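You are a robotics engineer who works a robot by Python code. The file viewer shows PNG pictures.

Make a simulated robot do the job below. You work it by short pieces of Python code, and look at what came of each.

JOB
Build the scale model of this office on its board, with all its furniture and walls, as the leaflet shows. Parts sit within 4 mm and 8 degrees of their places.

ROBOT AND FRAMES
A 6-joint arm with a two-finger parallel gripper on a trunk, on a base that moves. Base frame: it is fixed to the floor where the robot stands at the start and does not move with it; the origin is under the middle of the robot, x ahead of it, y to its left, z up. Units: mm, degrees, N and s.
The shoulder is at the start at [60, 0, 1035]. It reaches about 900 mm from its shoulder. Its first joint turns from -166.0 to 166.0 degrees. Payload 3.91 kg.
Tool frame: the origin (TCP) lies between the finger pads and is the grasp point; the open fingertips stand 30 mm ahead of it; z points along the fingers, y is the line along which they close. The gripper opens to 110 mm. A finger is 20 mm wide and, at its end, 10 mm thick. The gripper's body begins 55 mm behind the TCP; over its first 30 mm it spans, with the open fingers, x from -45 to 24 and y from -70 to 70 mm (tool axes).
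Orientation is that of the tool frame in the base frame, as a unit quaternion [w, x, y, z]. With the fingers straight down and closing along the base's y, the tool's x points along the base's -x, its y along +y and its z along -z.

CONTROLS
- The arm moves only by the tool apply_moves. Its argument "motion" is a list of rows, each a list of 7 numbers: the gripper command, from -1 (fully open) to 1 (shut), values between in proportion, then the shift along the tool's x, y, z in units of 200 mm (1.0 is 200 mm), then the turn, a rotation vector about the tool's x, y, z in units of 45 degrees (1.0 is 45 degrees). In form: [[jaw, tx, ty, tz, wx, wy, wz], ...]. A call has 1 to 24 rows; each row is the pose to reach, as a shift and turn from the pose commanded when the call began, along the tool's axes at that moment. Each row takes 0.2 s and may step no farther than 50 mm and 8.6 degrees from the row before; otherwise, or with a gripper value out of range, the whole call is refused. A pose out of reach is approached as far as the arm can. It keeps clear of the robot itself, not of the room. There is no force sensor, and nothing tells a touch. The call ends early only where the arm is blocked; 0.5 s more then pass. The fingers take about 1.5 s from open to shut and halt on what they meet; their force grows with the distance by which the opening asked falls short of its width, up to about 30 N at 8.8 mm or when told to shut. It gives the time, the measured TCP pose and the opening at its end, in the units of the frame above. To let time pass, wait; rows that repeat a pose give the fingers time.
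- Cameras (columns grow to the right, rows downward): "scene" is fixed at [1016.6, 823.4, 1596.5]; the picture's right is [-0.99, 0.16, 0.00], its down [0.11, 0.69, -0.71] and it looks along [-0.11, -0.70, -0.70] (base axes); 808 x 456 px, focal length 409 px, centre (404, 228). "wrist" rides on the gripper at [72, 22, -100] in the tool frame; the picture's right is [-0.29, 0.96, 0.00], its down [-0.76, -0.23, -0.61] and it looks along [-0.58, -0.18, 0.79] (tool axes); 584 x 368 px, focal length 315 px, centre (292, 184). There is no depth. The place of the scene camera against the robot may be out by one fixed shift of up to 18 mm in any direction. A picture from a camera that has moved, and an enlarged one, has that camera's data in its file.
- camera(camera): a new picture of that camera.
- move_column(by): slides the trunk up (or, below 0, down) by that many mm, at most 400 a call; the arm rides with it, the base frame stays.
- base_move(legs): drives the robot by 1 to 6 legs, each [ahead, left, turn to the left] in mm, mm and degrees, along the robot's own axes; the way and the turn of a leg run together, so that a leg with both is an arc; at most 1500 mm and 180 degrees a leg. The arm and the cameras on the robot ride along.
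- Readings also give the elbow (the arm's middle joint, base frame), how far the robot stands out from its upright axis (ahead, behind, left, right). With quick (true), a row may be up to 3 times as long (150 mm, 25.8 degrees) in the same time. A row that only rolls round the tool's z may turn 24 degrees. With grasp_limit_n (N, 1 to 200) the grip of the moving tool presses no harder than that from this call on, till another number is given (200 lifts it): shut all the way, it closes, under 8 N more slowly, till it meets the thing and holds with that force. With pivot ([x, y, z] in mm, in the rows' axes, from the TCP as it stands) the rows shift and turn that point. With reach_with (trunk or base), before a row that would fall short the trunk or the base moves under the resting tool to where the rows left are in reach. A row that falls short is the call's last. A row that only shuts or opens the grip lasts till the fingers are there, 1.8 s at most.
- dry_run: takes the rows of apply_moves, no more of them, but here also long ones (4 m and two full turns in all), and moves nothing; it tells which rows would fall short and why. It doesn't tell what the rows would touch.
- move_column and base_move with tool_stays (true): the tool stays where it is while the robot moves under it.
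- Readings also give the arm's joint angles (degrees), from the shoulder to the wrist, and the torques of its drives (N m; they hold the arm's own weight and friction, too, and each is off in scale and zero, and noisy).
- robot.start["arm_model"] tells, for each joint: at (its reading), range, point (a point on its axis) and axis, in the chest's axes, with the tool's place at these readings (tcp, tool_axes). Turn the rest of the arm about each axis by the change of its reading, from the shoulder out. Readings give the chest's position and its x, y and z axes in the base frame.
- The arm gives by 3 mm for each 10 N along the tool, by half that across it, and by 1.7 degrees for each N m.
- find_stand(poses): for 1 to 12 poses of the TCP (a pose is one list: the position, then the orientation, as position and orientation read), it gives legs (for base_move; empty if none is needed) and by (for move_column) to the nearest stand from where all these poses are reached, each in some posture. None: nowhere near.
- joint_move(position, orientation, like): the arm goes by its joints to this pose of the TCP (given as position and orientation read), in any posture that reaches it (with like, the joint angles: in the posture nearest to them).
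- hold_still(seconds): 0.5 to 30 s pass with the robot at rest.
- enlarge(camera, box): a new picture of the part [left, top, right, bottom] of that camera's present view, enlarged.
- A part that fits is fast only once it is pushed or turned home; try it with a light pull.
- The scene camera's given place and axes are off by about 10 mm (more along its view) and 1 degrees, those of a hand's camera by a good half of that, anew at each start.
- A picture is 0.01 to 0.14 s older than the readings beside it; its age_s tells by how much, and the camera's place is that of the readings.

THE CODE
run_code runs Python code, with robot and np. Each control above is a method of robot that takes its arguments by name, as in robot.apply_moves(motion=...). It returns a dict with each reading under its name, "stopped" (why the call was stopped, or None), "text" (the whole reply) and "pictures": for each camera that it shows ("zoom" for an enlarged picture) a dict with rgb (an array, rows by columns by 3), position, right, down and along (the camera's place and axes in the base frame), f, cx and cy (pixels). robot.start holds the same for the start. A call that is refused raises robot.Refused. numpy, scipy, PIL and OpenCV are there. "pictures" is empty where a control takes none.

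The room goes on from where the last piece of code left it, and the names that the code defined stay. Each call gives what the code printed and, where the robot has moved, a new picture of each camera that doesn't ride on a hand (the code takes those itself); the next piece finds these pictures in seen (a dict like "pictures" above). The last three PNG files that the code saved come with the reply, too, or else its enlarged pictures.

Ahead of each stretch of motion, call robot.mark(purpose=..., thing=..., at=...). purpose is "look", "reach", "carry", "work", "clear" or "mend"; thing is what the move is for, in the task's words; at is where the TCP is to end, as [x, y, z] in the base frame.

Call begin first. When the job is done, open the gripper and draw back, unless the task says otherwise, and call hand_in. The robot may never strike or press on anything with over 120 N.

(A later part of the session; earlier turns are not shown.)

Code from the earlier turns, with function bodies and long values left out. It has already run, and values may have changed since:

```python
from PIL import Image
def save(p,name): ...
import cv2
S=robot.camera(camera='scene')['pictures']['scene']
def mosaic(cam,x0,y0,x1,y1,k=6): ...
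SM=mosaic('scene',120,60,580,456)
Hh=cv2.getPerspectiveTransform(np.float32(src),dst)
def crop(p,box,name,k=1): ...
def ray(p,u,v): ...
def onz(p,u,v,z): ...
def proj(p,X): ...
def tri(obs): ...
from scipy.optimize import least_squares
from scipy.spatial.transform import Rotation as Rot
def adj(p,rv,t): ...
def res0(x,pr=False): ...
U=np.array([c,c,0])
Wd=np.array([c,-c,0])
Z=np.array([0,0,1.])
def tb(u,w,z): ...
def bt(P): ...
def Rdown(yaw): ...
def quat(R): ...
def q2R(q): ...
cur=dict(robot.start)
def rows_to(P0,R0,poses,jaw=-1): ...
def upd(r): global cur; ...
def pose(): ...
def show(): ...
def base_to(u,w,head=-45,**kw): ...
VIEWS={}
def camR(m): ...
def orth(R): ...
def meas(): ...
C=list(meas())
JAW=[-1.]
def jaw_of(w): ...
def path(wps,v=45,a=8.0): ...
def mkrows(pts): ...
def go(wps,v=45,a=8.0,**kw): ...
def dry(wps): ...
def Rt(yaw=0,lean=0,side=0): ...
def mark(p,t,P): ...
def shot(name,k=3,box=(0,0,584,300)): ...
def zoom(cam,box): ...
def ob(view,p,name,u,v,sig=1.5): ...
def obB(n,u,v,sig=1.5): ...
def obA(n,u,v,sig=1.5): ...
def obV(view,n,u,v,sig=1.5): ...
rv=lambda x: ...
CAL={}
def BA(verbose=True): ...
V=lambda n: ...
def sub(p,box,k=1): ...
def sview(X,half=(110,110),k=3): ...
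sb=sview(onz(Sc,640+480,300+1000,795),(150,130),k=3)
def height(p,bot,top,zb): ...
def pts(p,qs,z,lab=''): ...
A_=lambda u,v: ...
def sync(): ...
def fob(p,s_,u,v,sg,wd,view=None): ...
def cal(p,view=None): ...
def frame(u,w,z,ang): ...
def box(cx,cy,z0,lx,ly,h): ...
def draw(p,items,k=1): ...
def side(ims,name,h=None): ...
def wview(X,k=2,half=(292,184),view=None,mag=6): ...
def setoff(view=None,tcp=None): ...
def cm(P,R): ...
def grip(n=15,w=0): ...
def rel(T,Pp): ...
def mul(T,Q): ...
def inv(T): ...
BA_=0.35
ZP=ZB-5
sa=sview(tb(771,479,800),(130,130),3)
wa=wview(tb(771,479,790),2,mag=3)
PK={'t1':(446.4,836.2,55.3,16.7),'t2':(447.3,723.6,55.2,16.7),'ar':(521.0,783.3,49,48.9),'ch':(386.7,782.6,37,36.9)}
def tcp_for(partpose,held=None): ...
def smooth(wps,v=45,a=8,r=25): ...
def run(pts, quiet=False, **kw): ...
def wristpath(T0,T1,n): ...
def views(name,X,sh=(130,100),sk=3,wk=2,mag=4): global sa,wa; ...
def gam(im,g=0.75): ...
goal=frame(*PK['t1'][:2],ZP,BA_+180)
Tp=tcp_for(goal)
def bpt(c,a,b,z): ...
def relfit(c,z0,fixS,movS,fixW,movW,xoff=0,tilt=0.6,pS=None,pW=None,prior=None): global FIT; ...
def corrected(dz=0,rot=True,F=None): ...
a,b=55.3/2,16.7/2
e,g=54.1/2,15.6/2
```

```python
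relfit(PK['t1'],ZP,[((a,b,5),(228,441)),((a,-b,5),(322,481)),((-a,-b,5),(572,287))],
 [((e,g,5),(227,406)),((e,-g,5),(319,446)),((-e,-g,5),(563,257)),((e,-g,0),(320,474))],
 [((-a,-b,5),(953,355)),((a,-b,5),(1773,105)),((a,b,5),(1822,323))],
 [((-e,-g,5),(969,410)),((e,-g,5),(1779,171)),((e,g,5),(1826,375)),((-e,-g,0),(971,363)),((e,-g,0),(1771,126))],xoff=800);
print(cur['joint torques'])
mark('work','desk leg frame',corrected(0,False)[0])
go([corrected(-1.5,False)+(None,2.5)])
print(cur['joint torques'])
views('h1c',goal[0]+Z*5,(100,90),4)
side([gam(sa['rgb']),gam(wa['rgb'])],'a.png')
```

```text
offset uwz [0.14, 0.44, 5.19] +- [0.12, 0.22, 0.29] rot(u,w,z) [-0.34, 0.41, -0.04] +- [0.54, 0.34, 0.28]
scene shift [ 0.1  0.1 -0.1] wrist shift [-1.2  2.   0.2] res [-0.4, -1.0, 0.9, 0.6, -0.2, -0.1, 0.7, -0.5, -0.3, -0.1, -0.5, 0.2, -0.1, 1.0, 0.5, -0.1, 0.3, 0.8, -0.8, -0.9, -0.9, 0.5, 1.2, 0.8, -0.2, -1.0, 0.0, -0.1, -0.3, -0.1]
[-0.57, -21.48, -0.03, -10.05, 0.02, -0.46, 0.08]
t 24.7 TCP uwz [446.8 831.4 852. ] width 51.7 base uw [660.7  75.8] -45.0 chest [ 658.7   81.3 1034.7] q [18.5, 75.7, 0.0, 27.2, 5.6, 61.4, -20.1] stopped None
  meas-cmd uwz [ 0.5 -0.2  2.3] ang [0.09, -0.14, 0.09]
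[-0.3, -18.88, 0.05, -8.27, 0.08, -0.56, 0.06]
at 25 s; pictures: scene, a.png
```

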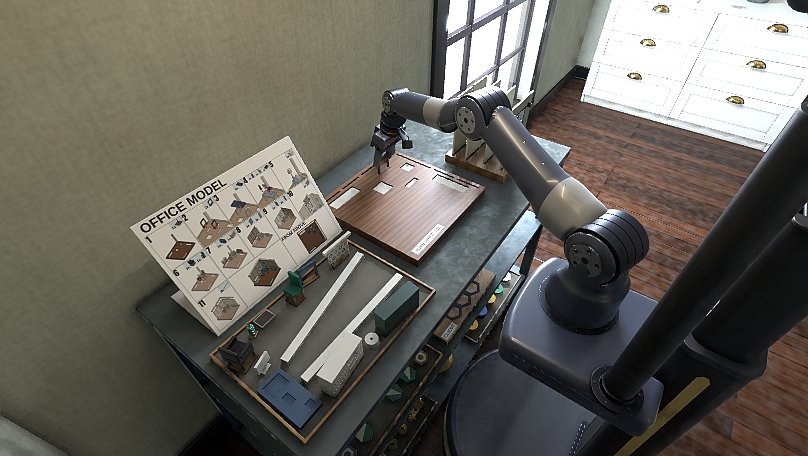

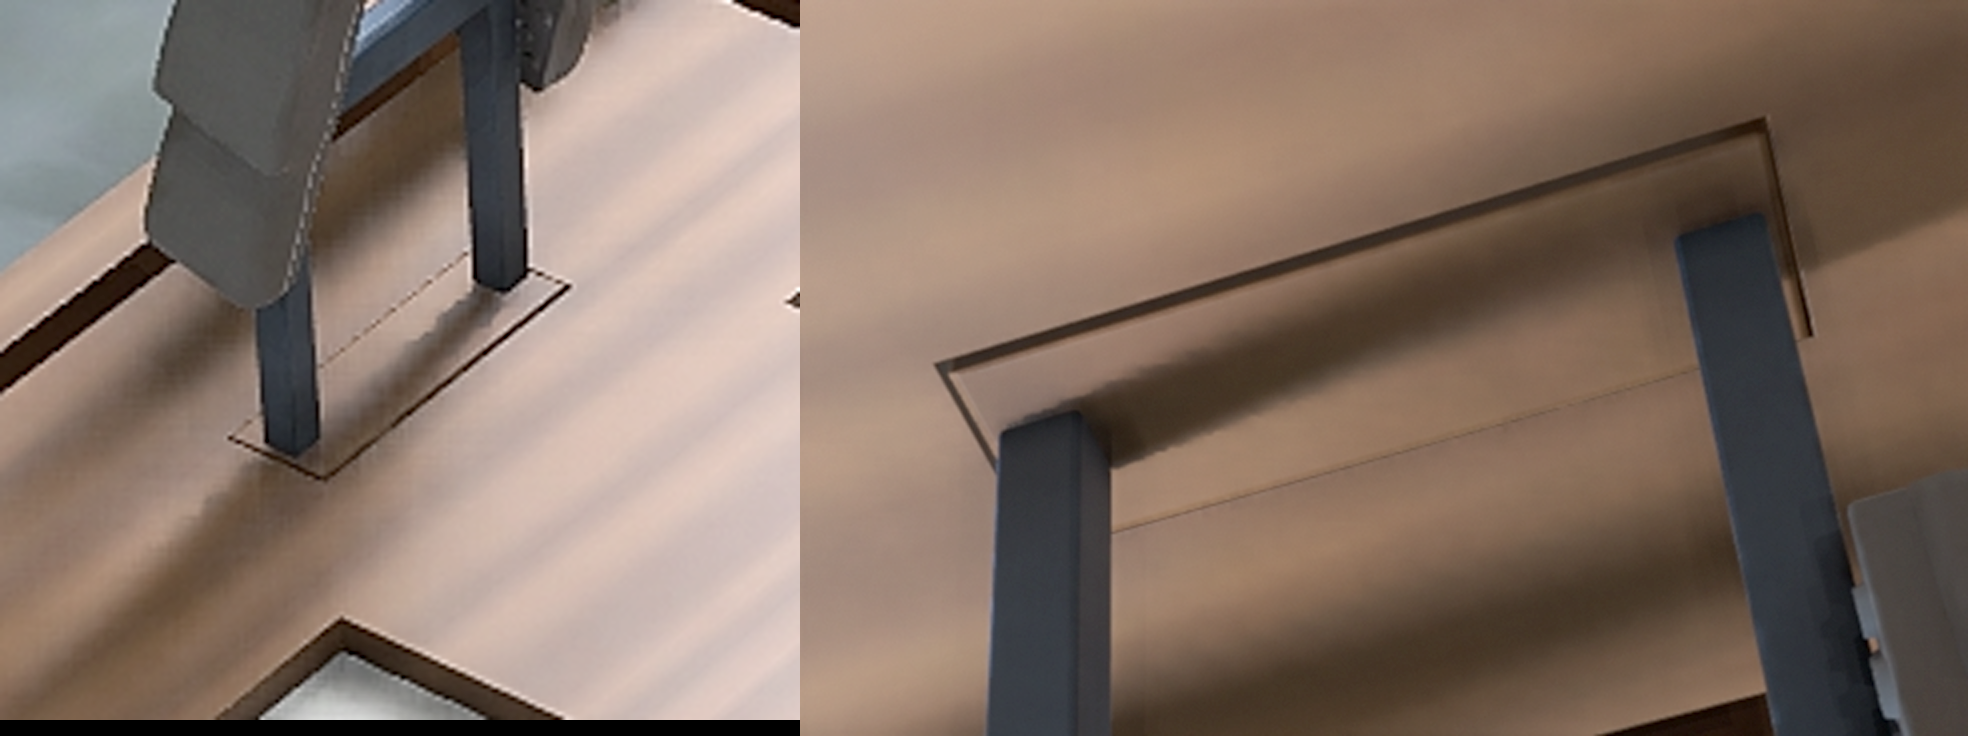

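```python
P_,R_=C[0].copy(),C[1].copy()
mark('work','desk leg frame',P_)
go([(P_-Z*3,R_)]); print(cur['joint torques'])
go([(P_+Z*3.7,R_,None,3.5)]); print(cur['joint torques'])
views('h1d',goal[0]+Z*5,(70,50),4,wk=1)
side([gam(sa['rgb']),gam(wa['rgb'])],'a.png')
```

```text
t 25.2 TCP uwz [446.8 831.  851.9] width 51.7 base uw [660.7  75.8] -45.0 chest [ 659.1   80.8 1035.8] q [18.6, 75.6, 0.0, 27.7, 5.8, 60.7, -20.3] stopped None
  meas-cmd uwz [0.6 0.  5. ] ang [-0.21, 0.01, 0.07]
[-0.37, -15.63, -0.07, -5.85, -0.1, -0.33, 0.05]
t 26.0 TCP uwz [448.3 830.9 853.5] width 51.7 base uw [660.7  75.9] -45.0 chest [ 658.3   80.2 1035.3] q [18.5, 75.3, 0.0, 27.8, 5.6, 61.1, -20.1] stopped None
  meas-cmd uwz [ 1.5 -1.  -0.1] ang [-0.05, -0.09, 0.09]
[-0.13, -21.35, -0.03, -9.97, 0.09, -0.47, 0.05]
at 26 s; pictures: scene, a.png
```

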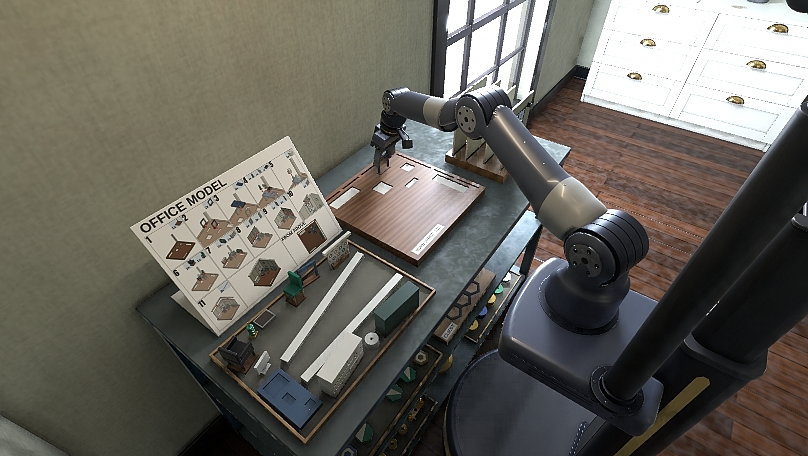

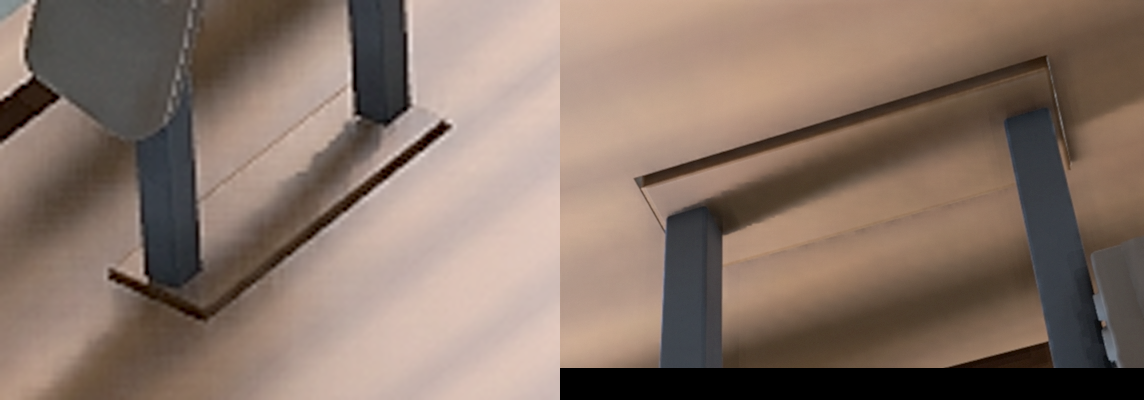

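```python
def onu(p,u,v,u0):
    o,d=ray(p,u,v); return o+d*(u0-o@U)/(d@U)
def onw(p,u,v,w0):
    o,d=ray(p,u,v); return o+d*(w0-o@Wd)/(d@Wd)
Sc=cal(SM)
L1=bt(onz(Sc,110+480,657+1000,763)); L2=bt(onz(Sc,135+1200,975+50,763)); print('leaflet',L1,L2,bt(onu(cal(S),131,227,L1[0])),bt(onu(cal(S),289,136,L2[0])))
sb=cal(sb); o=pts(sb,[(288,308),(268,288),(608,105),(587,83)],825.5); print(o.mean(0))
pts(sb,[(105,315),(140,282),(328,385),(295,420)],848,'chairback')
mark('clear','desk leg frame',P_+Z*60)
go([(P_+Z*0.7,R_,None,3.5)],quiet=True)
def release(w):
    r=upd(robot.apply_moves(motion=[[jaw_of(w),0,0,0,0,0,0]])); JAW[0]=jaw_of(w); print('width',r['width'])
release(66)
RB=Rt(80,0); TB=tb(893,714,905)
mark('reach','desk leg frame',TB)
p1=C[0]-C[1][:,2]*25+Z*30
go(smooth([(p1,C[1],None,30),(tb(640,700,930),Rt(40,5),30),(TB,RB,30)]))
m=shot('v4'); save(m,'a.png')
```

```text
leaflet [1143.   776.6  763. ] [720.7 775.7 763. ] [1143.   914.9 1032. ] [ 720.7  922.7 1024. ]
 [[934.1, 720.5, 825.5], [933.2, 725.2, 825.5], [883.0, 711.1, 825.5], [881.7, 716.3, 825.5]]
[908.  718.3 825.5]
chairback [[959.6, 721.8, 848.0], [953.0, 722.3, 848.0], [951.0, 689.5, 848.0], [957.5, 688.8, 848.0]]
width 66.5
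t 31.5 TCP uwz [891.  710.1 906.9] width 29.5 base uw [660.7  75.8] -45.0 chest [ 661.4   80.8 1033.7] q [-22.1, 60.5, 0.0, 46.5, -0.2, 72.7, -58.1] stopped None
  meas-cmd uwz [-1.  -4.   1.8] ang [-0.14, -0.07, 0.28]
at 32 s; pictures: scene, a.png
```

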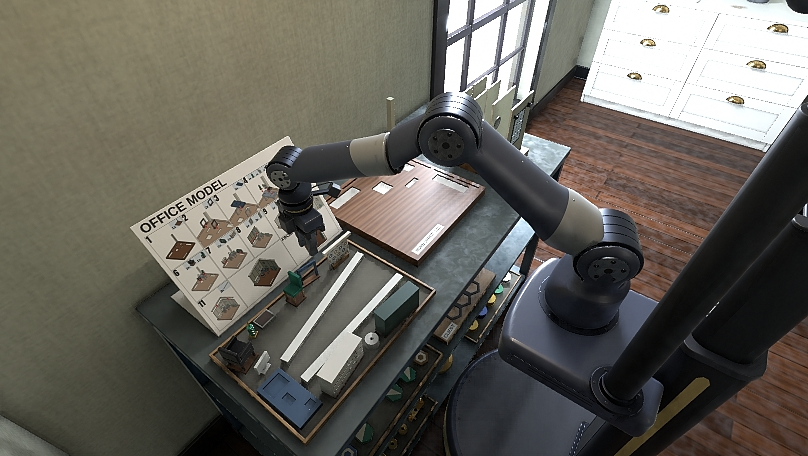

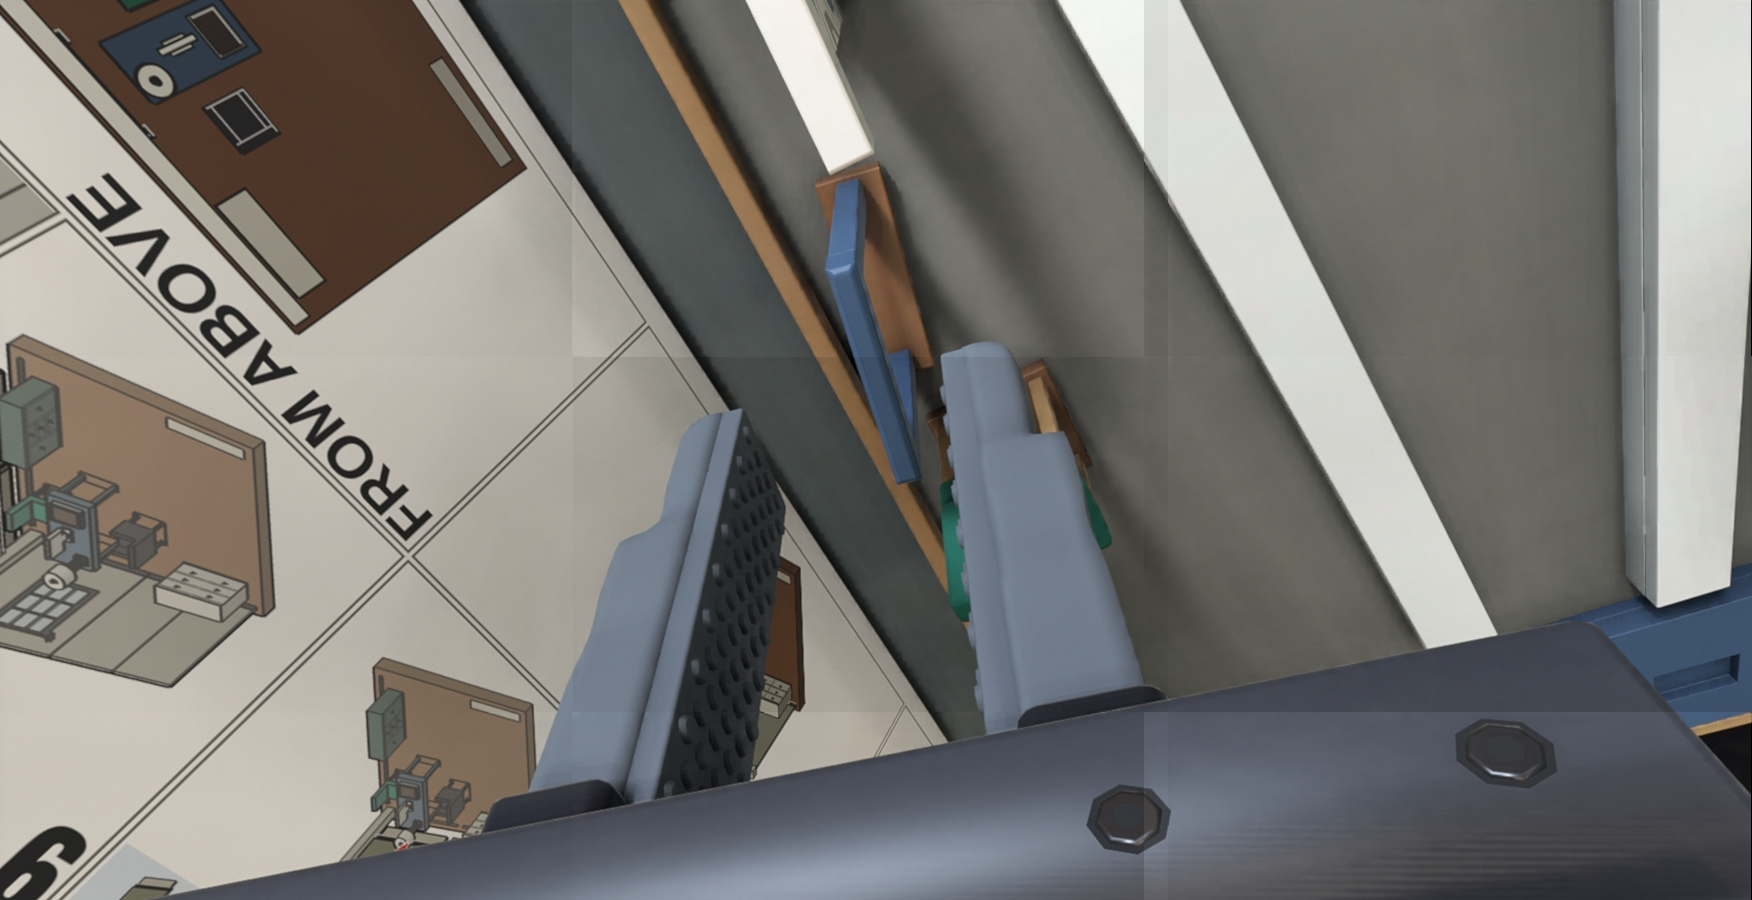

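```python
def resync(a=0.6):
    P,R=meas(); C[0]=P; C[1]=Rot.from_rotvec(a*Rot.from_matrix(R@C[1].T).as_rotvec()).as_matrix()@C[1]
resync()
pv=mosaic('wrist',0,0,190,120,k=6); im=np.ascontiguousarray(pv['rgb'][::-1,::-1])
Image.fromarray(im).save('a.png')
L2x=cv2.warpPerspective(SM['rgb'],np.diag([2,2,1.])@Hh,(4000,2800),flags=cv2.INTER_CUBIC)
Image.fromarray(np.vstack([L2x[260:1060,2420:3900],L2x[1090:1890,200:1680]])).save('b.png')
print(bt(V('v4')['position']))
o=pts(V('v4'),[(815,183),(879,165),(934,366)],772)
```

```text
[ 824.4  673.6 1005.8]
 [[879.4, 717.7, 772.0], [882.4, 702.1, 772.0], [936.1, 711.7, 772.0]]
at 32 s; pictures: a.png, b.png
```

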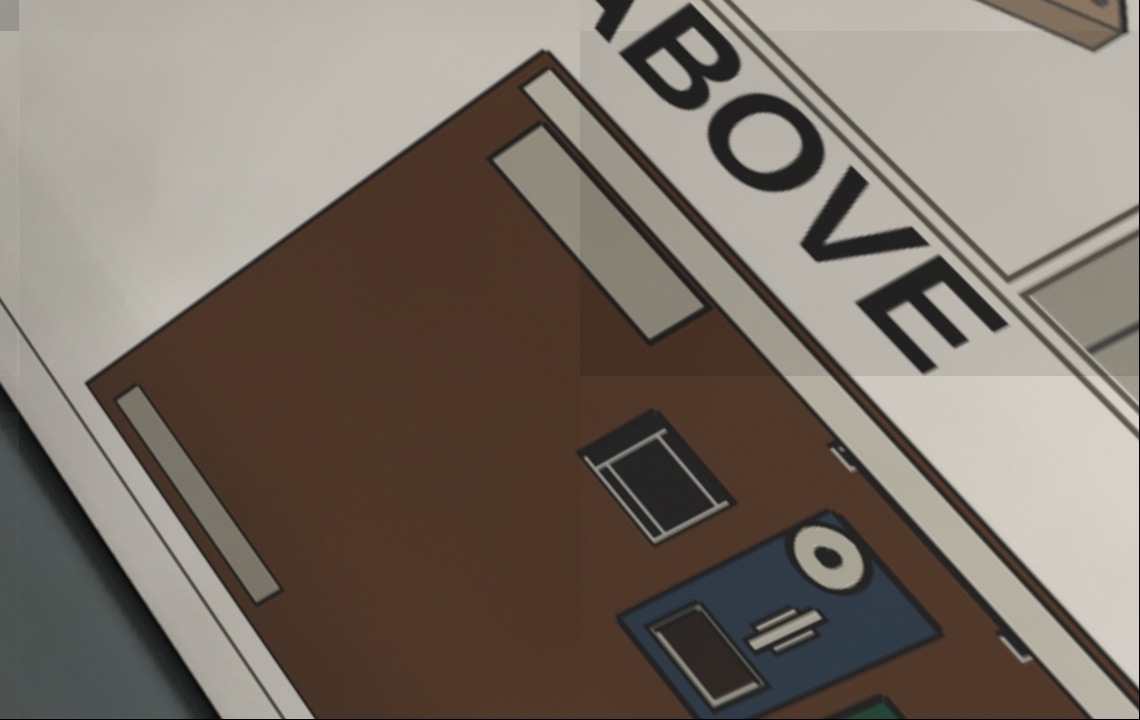

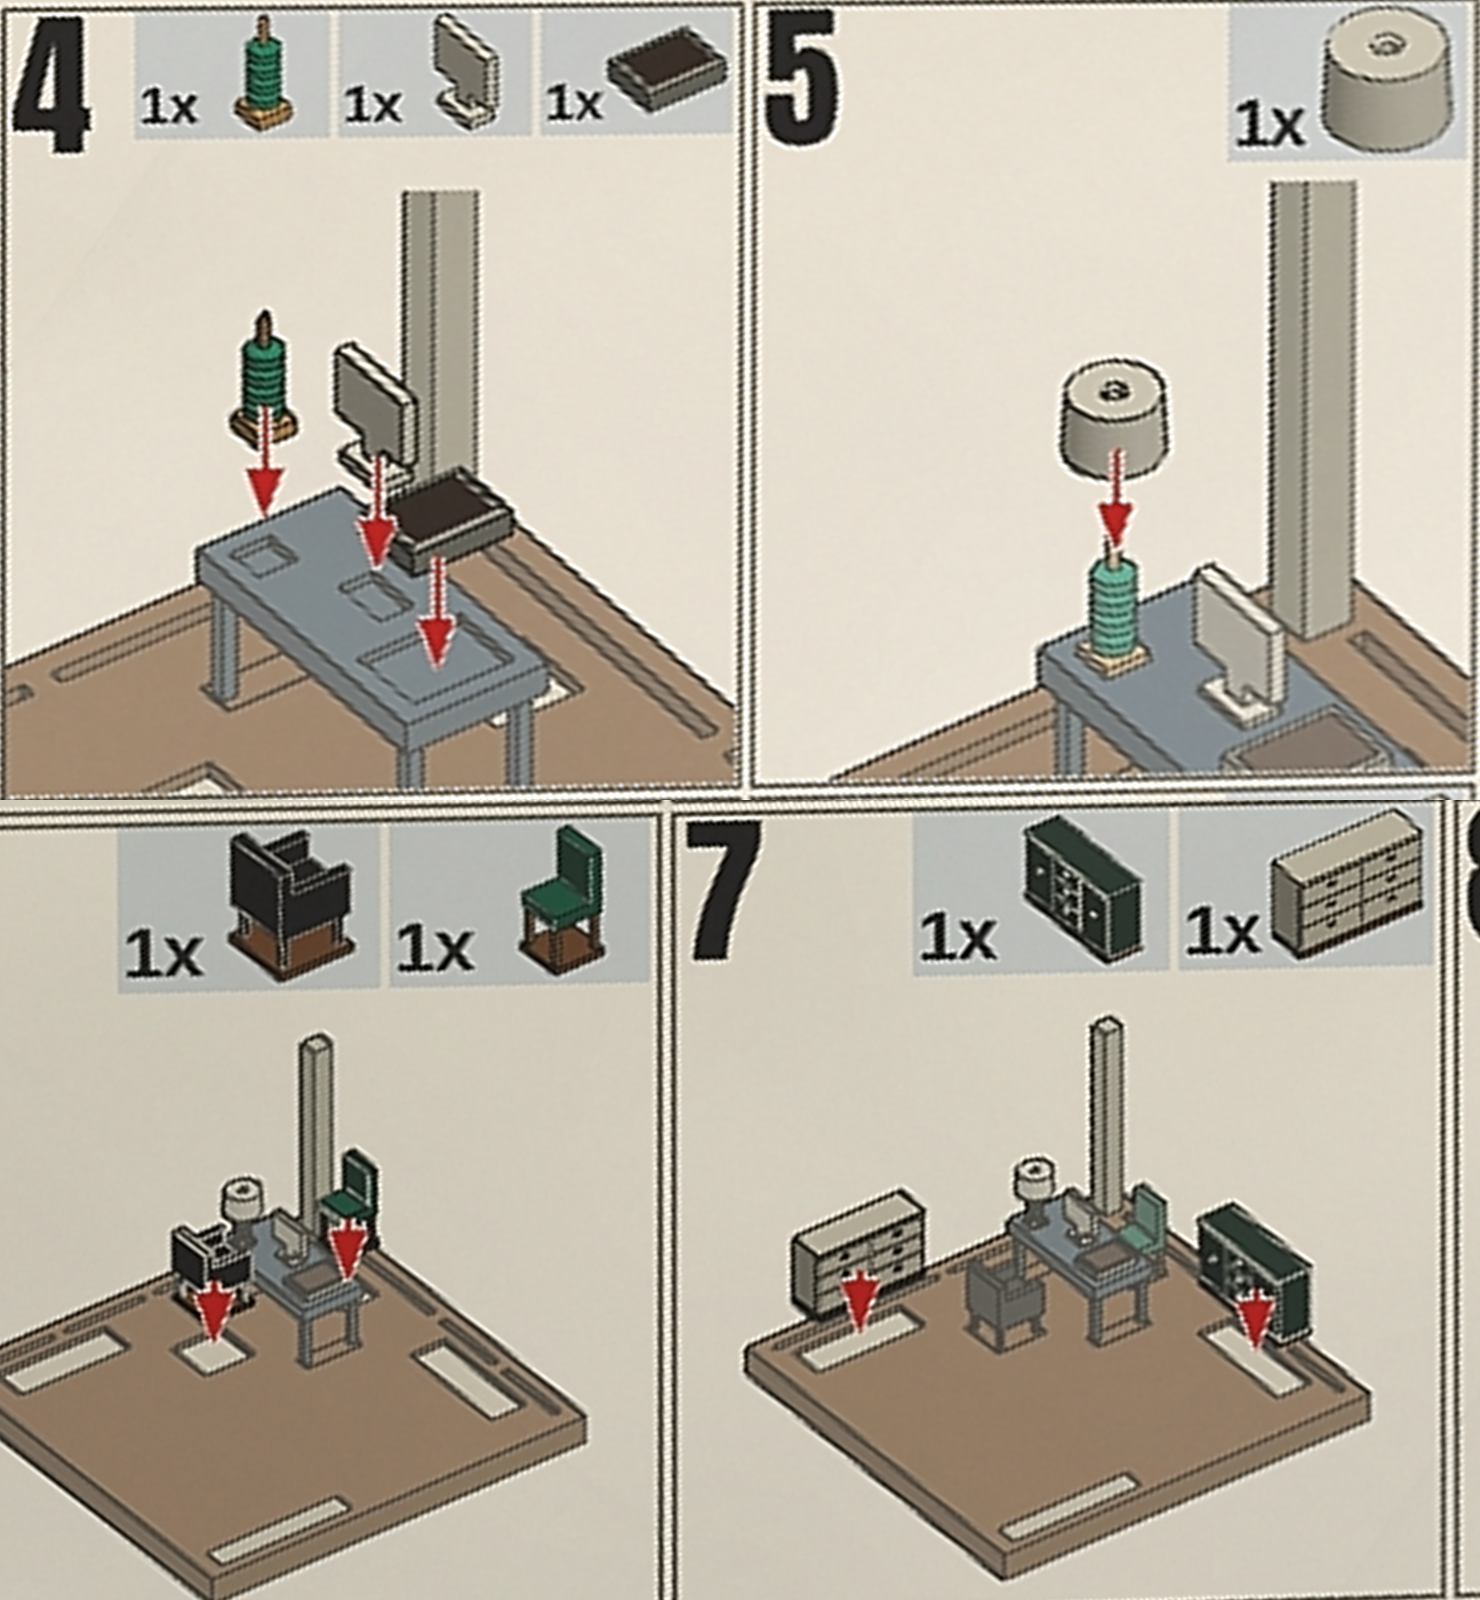

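```python
obV('v4','xtB',879,165,2); ob('S',sb,'xtB',697,379,4)
for n,a_,b_ in [('c1c',(1657,607),(602,904)),('c1d',(1731,587),(646,934)),('lf1',(408,555),(486,71)),('lf2',(647,323),(584,236)),('lf3',(527,169),(657,165))]:
    obV('v4','x'+n,*a_,2.5); obA('x'+n,*b_,2)
m=VIEWS['v4']; fob(m,(1,1),940,355,2,29.5);fob(m,(1,-1),741,408,2,29.5)
G4=sview(C[0],(150,130),3); save(G4,'a.png')
BA()
for n,X in CAL['X'].items():
    if n[0]=='x' or n[:3] in('b_t','b_f'): print(n,bt(X))
```

```text
fing W (1, 1) [-0.1  0.4]
  fing W (-1, 1) [-0.2 -1.6]
  fing W (1, -1) [-0.9 -0.2]
  fing W (-1, -1) [0.5 0.3]
  fing S (-1, -1) [-0.1 -0.3]
  fing S (1, -1) [0.2 0.6]
  fing S (1, 1) [ 0.7 -1.2]
  fing W (1, 1) [0.3 0.5]
  fing W (1, -1) [-0.3 -0.3]
  fing W (-1, -1) [0.1 1.1]
  fing S (-1, -1) [-0.  -0.2]
  fing S (1, -1) [-0.1  1.2]
  fing W (1, 1) [-0.1 -0. ]
  fing W (1, -1) [ 1.  -0.3]
cost 18.90887304135473 106
srot [-0.66, -0.14, -0.17] [0.18, 0.1, 0.11]
spos [-0.43, -1.4, -12.31] [2.29, 2.47, 3.31]
wrot [0.23, -0.34, -0.38] [0.16, 0.15, 0.1]
wpos [0.89, 2.64, 1.12] [0.51, 0.5, 0.69]
z [789.73, 763.39, 790.76] [1.14, 1.72, 1.41]
fing [10.03, 29.94, 0.87] [0.13, 0.4, 0.2]
v0 [0.11, 0.07, 0.13, 0.0, -0.01, 0.0]
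v1 [-0.04, -0.03, -0.23, 0.01, 0.0, 0.0]
v2 [-0.01, 0.09, -0.11, -0.01, 0.02, -0.01]
v3 [-0.67, -0.03, 0.09, 0.01, 0.01, -0.0]
v4 [0.59, -0.09, 0.16, -0.0, -0.01, 0.01]
b_fl [707.6 521.3 789.7]
b_fr [334.3 519.  789.7]
b_t10 [418.5 827.3 789.7]
b_t11 [473.5 827.4 789.7]
b_t12 [418.5 843.5 789.7]
b_t13 [472.9 843.3 789.7]
b_t20 [419.2 714.7 789.7]
b_t21 [474.5 714.9 789.7]
b_t22 [419.2 731.1 789.7]
b_t23 [473.9 730.9 789.7]
xc1a [767.2 544.4 782.7]
xc1b [768.  524.9 783.4]
xc1c [1106.1  541.8  782.2]
xc1d [1105.3  522.   782.9]
xc2a [770.8 673.9 782.7]
xc2b [767.1 654.2 783.6]
xlf1 [891.  817.1 849. ]
xlf2 [892.4 776.3 770.9]
xlf3 [846.5 777.2 775.4]
xsb0 [812.6 447.  838.9]
xsb1 [926.3 460.1 839.7]
xsb2 [808.1 479.4 839.3]
xsb3 [923.5 492.3 839. ]
xtA [762.5 452.4 772.9]
xtB [882.7 702.8 772.9]
at 32 s; pictures: a.png
```

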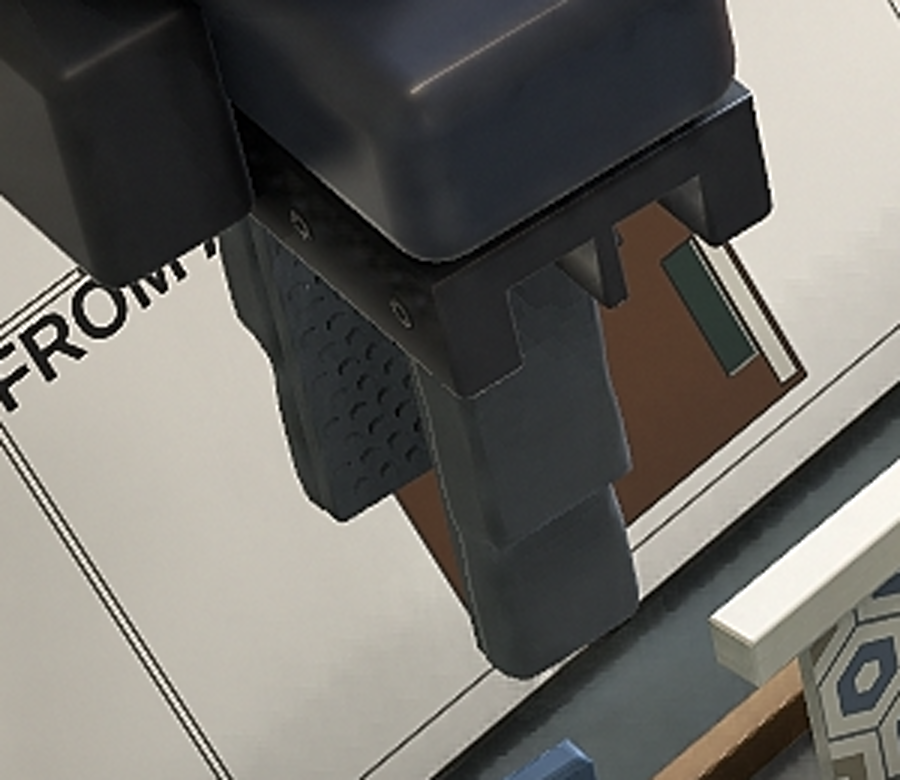

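```python
fob(G4,(-1,-1),343,523,3,29.5,'v4'); BA(False)
def useview(v):
    C[0]=CAL['tv'][v][0].copy()
useview('v4')
ZB=CAL['zb']; ZP=ZB-5; ZF=767.7
def pockets():
    X=CAL['X']
    for k in('t1','t2','ar','ch','sb','dr'):
        q=np.array([bt(X['b_%s%d'%(k,i)]) for i in range(4)]); PK[k]=tuple(q.mean(0)[:2])+(np.mean(q[[1,3],0]-q[[0,2],0]),np.mean(q[[2,3],1]-q[[0,1],1]))
    print({k:np.round(v,1).tolist() for k,v in PK.items()})
pockets()
o=pts(V('v4'),[(815,183),(879,165),(934,366)],ZF+5); c_=(o[0]+o[2])/2
part=frame(c_[0],c_[1],ZF,10.1); RB=Rt(79.9,0); Tg=(tb(c_[0],c_[1],844),RB)
mark('reach','desk leg frame',Tg[0])
go([(Tg[0]+Z*22,RB,22,25),(Tg[0],RB,22,12)])
Tm=meas(); grip(15)
HELD=rel(Tg,part)
goal=frame(*PK['t2'][:2],ZP,BA_); Tp=tcp_for(goal); print(bt(Tp[0]),bt(Tp[1][:,0]*100))
mark('carry','desk leg frame',Tp[0])
go(smooth([(C[0]+Z*85+tb(0,-10,0),C[1],None,30),(tb(700,690,935),Tp[1]),(Tp[0]+Z*55,Tp[1]),(Tp[0]+Z*11,Tp[1],None,18)]))
views('h2',goal[0]+Z*8,(100,90),4)
side([gam(sa['rgb']),gam(wa['rgb'])],'a.png')
```

```text
{'t1': [445.9, 835.5, 54.7, 16.1], 't2': [446.8, 723.0, 55.0, 16.2], 'ar': [520.5, 782.6, 48.7, 48.3], 'ch': [386.2, 782.1, 37.2, 35.9], 'sb': [379.4, 621.6, 34.3, 116.7], 'dr': [624.4, 847.2, 109.2, 36.3]}
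 [[879.6, 718.4, 772.7], [882.6, 702.8, 772.7], [936.1, 712.3, 772.7]]
t 32.7 TCP uwz [908.3 716.9 842.5] width 21.8 base uw [660.7  75.8] -45.0 chest [ 661.6   80.8 1033.7] q [-23.3, 67.8, 0.0, 43.7, -0.2, 68.3, -56.4] stopped None
  meas-cmd uwz [ 0.5  1.6 -1.5] ang [-0.19, -0.13, -0.12]
width 5.5 None
[446.8 723.  860.9] [-100.    -0.6    0. ]
t 39.9 TCP uwz [447.  725.9 870. ] width 5.5 base uw [660.7  75.8] -45.0 chest [ 659.5   82.  1035.5] q [20.0, 64.4, 0.0, 45.6, 0.0, 69.7, -109.5] stopped None
  meas-cmd uwz [ 1.1  2.9 -2.1] ang [-0.16, -0.1, 0.01]
at 40 s; pictures: scene, a.png
```

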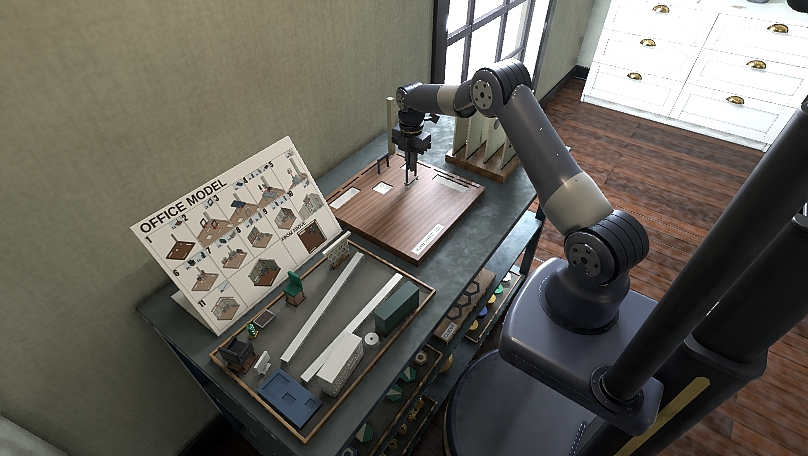

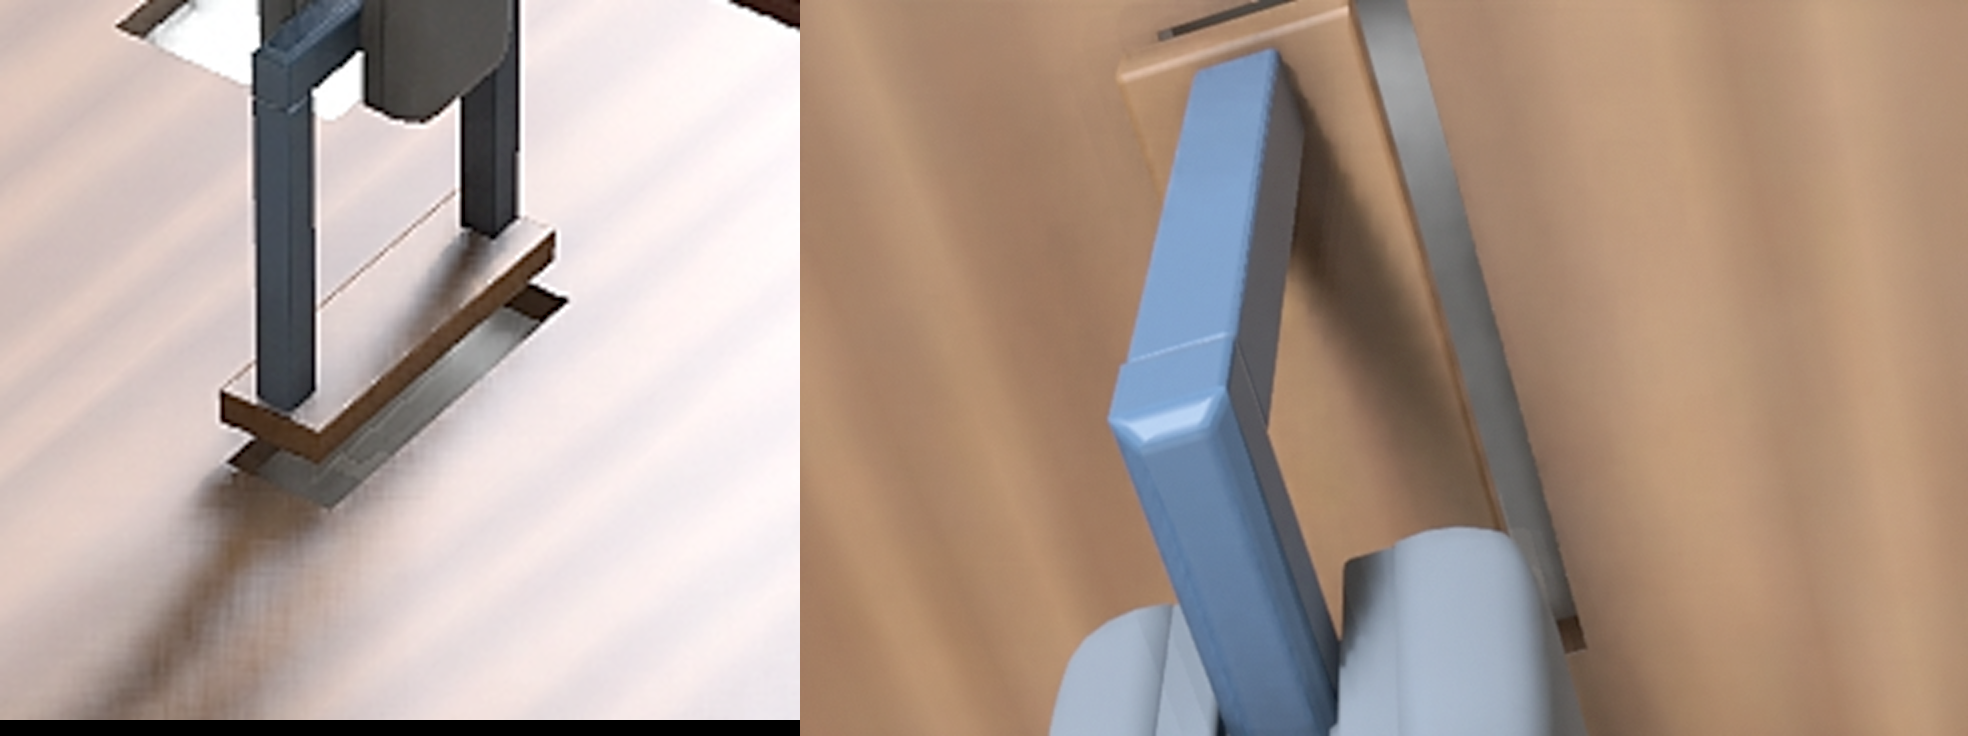

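```python
wa=wview(goal[0]+Z*8+tb(-5,0,0),2,mag=3.2,view='h2'); Image.fromarray(wa['rgb']).save('a.png')
```

```text
at 40 s; pictures: a.png
```

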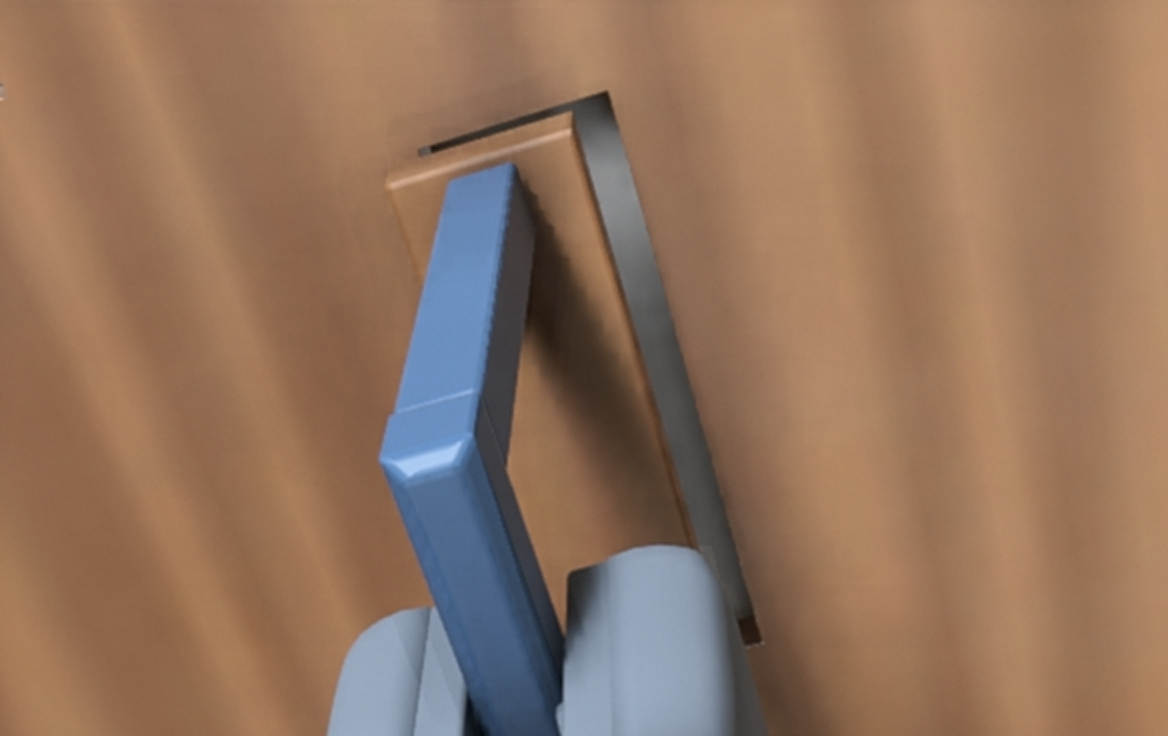

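```python
def relfit(c,z0,fixS,movS,fixW,movW,xoff=800,tilt=0.6,pS=None,pW=None,prior=None,yaw=3,quiet=False):
    pS=pS or sa; pW=pW or wa; O=bpt(c,0,0,z0)
    def e_(cam,Tf,m,px,s_):
        if np.ndim(m)==1: return list((proj(cam,Tf(bpt(c,m[0],m[1],z0+m[2])))-px)*s_)
        q=[proj(cam,Tf(bpt(c,k[0],k[1],z0+k[2]))) for k in m]; d=q[1]-q[0]; d/=np.linalg.norm(d); v=px-q[0]
        return [(d[0]*v[1]-d[1]*v[0])*s_]
    def f(x):
        r=[]; Rm=rv(U*x[3]+Wd*x[4]+Z*x[5]); t=tb(*x[:3])
        cs=dict(pS); cs['position']=pS['position']+x[6:9]
        cw=dict(pW); Rw=rv(x[12:15]); cw['position']=O+Rw@(pW['position']-O)+x[9:12]
        for k in('right','down','along'): cw[k]=Rw@pW[k]
        for cam,fx,mv,xo,sg in((cs,fixS,movS,0,0.25),(cw,fixW,movW,xoff,0.15)):
            s_=np.linalg.norm(cam['position']-O)/cam['f']/sg
            for m,(px,py) in fx: r+=e_(cam,lambda X:X,m,np.array([px-xo,py]),s_)
            for m,(px,py) in mv: r+=e_(cam,lambda X:O+t+Rm@(X-O),m,np.array([px-xo,py]),s_)
        f.n=len(r)
        tl=np.broadcast_to(tilt,2)
        r+=list(x[6:9]/1.0)+list(x[9:12]/1.5)+list(x[12:15]/0.2)+[x[3]/tl[0],x[4]/tl[1],x[5]/yaw]+list(x[:3]/30)
        if prior: r+=[(x[i]-m_)/s_ for i,m_,s_ in prior]
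        return np.array(r)
    s=least_squares(f,np.zeros(15),loss='soft_l1',f_scale=1.5); x=s.x
    sd=np.sqrt(np.diag(np.linalg.inv(s.jac.T@s.jac)))
    print('offset uwz',np.round(x[:3],2).tolist(),'+-',np.round(sd[:3],2).tolist(),'rot(u,w,z)',np.round(x[3:6],2).tolist(),'+-',np.round(sd[3:6],2).tolist())
    print('scene shift',bt(x[6:9]),'wrist shift',bt(x[9:12]),'res',np.round(s.fun[:f.n],1).tolist())
    global FIT
    FIT=dict(O=O,t=tb(*x[:3]),R=rv(U*x[3]+Wd*x[4]+Z*x[5]),x=x); return FIT
relfit(PK['t2'],ZP,[((a,b,5),(226,462)),((a,-b,5),(331,511)),((-a,-b,5),(570,299))],
 [((e,g,5),(219,388)),((e,-g,5),(319,433)),((-e,-g,5),(556,230)),((e,g,0),(221,421)),((e,-g,0),(320,464)),((-e,-g,0),(555,259))],
 [((-a,b,5),(418,149)),((-a,-b,5),(609,91)),((a,-b,5),(763,642))],
 [((-e,g,5),(386,188)),((-e,-g,5),(571,128)),((-e,-g,0),(573,110)),(((-e,-g,0),(e,-g,0)),(697,546))],xoff=0);
go([corrected(6.6)+(None,3)])
views('h2b',goal[0]+Z*5+tb(-5,0,0),(100,90),4,mag=3.2)
side([gam(sa['rgb']),wa['rgb']],'a.png')
```

```text
offset uwz [-1.16, 2.45, 10.07] +- [0.14, 0.13, 0.23] rot(u,w,z) [-0.17, -0.01, -0.1] +- [0.52, 0.29, 0.21]
scene shift [ 0.  -0.1 -0.1] wrist shift [-1.   0.2 -0.3] res [-0.1, 0.6, -0.7, -0.9, 0.3, 0.4, 1.2, 0.8, -0.2, 0.0, 0.1, -0.5, 0.2, -0.5, -0.8, -0.2, 0.2, 0.3, 1.7, -0.6, -1.1, -0.6, -0.1, 1.7, 1.3, -1.9, -0.4, 0.7, -1.3, 0.9, 0.3]
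t 40.8 TCP uwz [448.7 721.7 868. ] width 5.5 base uw [660.7  75.8] -45.0 chest [ 659.5   82.  1035.5] q [20.0, 64.3, 0.0, 46.4, 0.2, 69.5, -109.7] stopped None
  meas-cmd uwz [ 1.4  0.7 -1.1] ang [0.04, 0.33, -0.12]
at 41 s; pictures: scene, a.png
```

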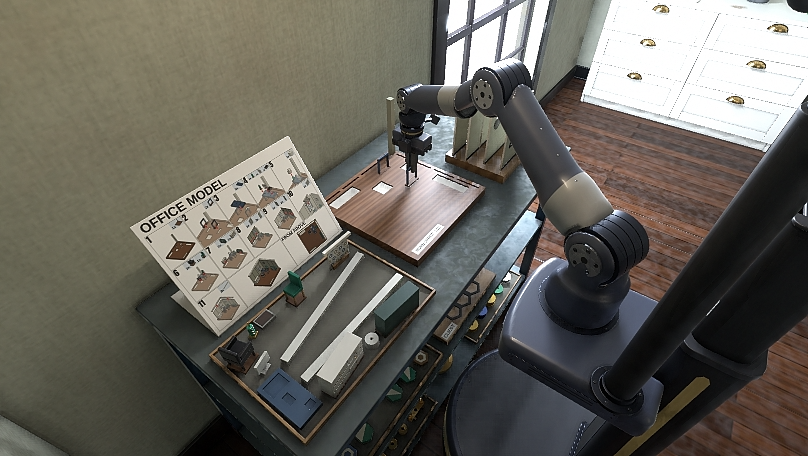

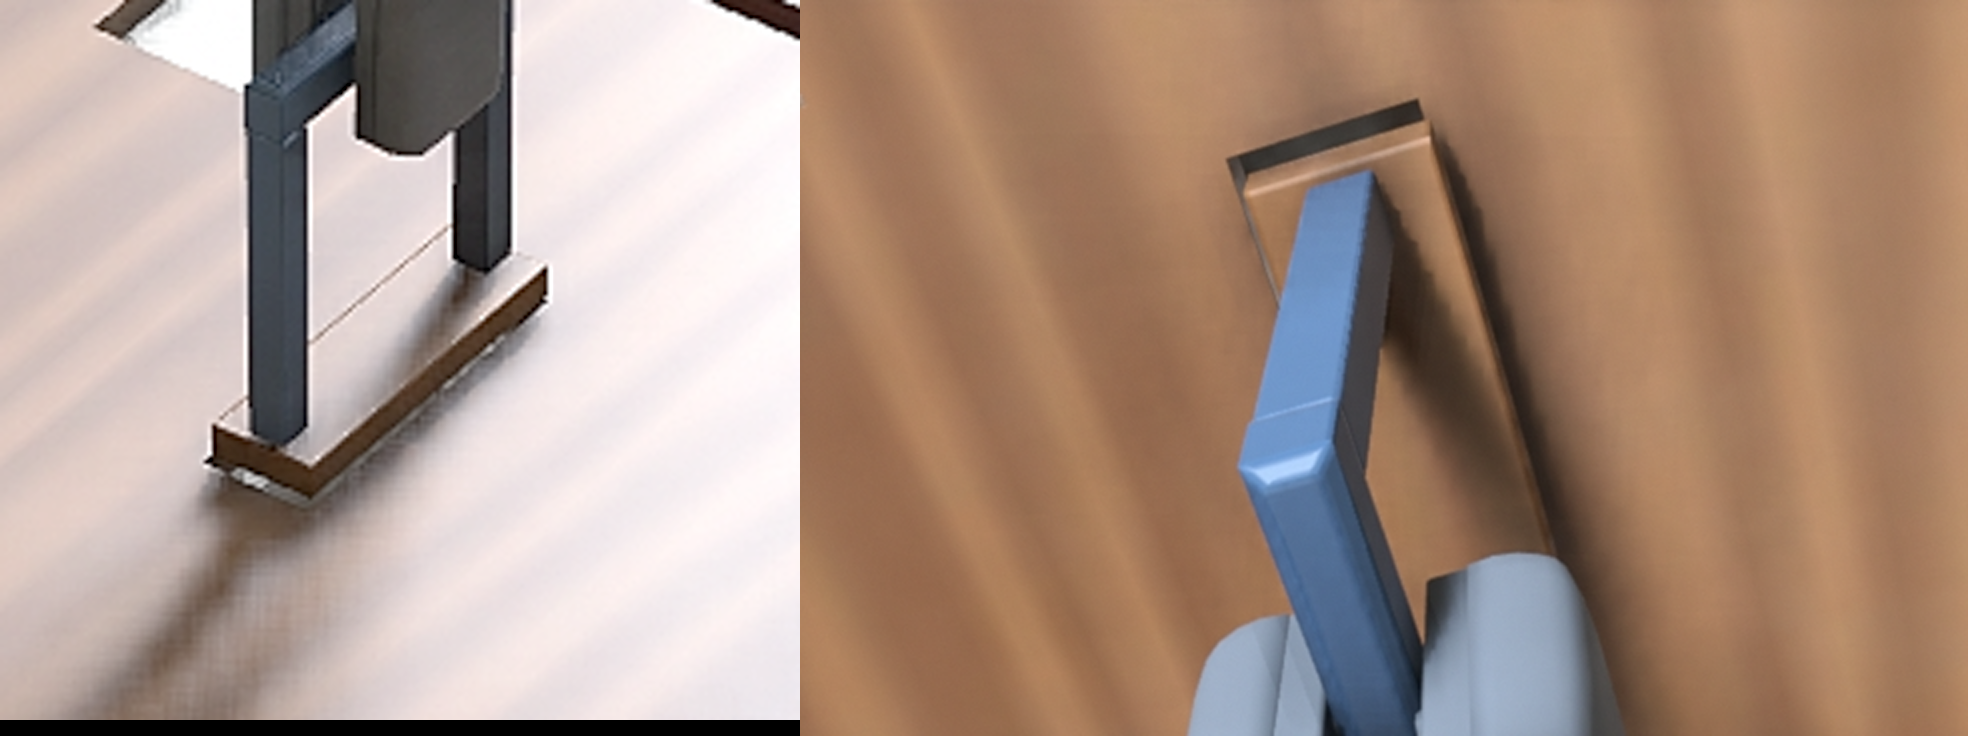

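```python
relfit(PK['t2'],ZP,[((a,b,5),(203,461)),((a,-b,5),(308,510)),((-a,-b,5),(550,299))],
 [((e,g,5),(211,423)),((e,-g,5),(312,467)),((-e,-g,5),(549,267)),((e,g,0),(213,455)),((e,-g,0),(312,499))],
 [((-a,b,5),(1226,159)),((-a,-b,5),(1418,98))],
 [((-e,g,5),(1244,196)),((-e,-g,5),(1430,137)),((-e,-g,0),(1428,119)),((-e,g,0),(1247,176)),(((-e,-g,0),(e,-g,0)),(1555,553))]);
def seat(rim,depth=-1.2,rot=False,v=2.5):
    t0=np.array(cur['joint torques'])
    go([corrected(rim,rot)+(None,3),corrected(depth,rot)+(None,v)])
    print('torque change',np.round(np.array(cur['joint torques'])-t0,2).tolist())
mark('work','desk leg frame',corrected(0,False)[0])
seat(5.8)
views('h2c',goal[0]+Z*5+tb(-5,0,0),(70,60),3,wk=1,mag=3.2)
side([gam(sa['rgb']),wa['rgb']],'a.png')
```

```text
offset uwz [0.8, -1.07, 6.94] +- [0.13, 0.12, 0.24] rot(u,w,z) [-0.47, 0.4, 0.0] +- [0.53, 0.39, 0.21]
scene shift [-0.  -0.  -0.3] wrist shift [-0.6  1.7 -3. ] res [0.7, 0.8, 0.1, -0.6, -0.5, 0.2, 1.5, 0.5, -0.4, 0.5, -0.6, -0.9, 0.2, -0.3, -0.7, -0.2, 0.0, -0.3, -0.3, 0.4, -0.0, -0.8, -1.1, 0.2, 0.3, 0.4, 0.9, 0.0, 0.0]
t 41.7 TCP uwz [448.7 724.1 860. ] width 5.5 base uw [660.7  75.8] -45.0 chest [ 659.5   81.8 1035.6] q [20.1, 65.3, 0.0, 45.7, 0.3, 69.2, -109.7] stopped None
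  meas-cmd uwz [ 1.3  2.2 -0.2] ang [0.11, 0.38, -0.11]
torque change [-0.24, 1.8, 0.05, 1.36, -0.29, -0.37, 0.07]
at 42 s; pictures: scene, a.png
```

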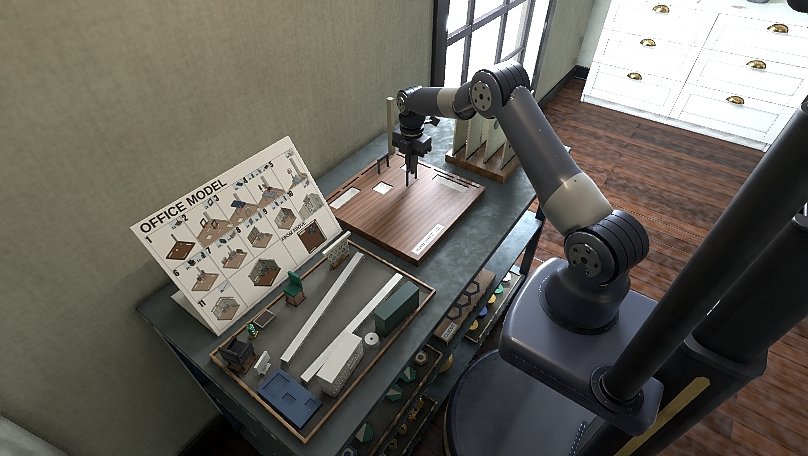

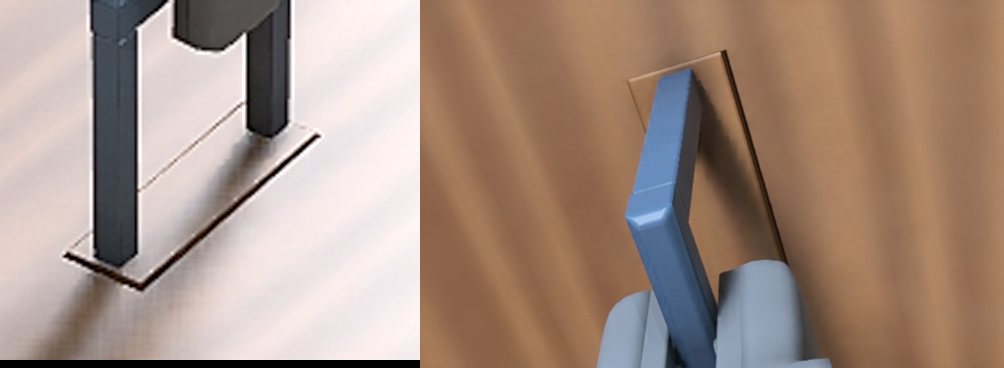

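```python
sd_=sview(tb(1148,535,775),(260,228),2); Image.fromarray(gam(sd_['rgb'])).save('a.png')
```

```text
at 42 s; pictures: a.png
```

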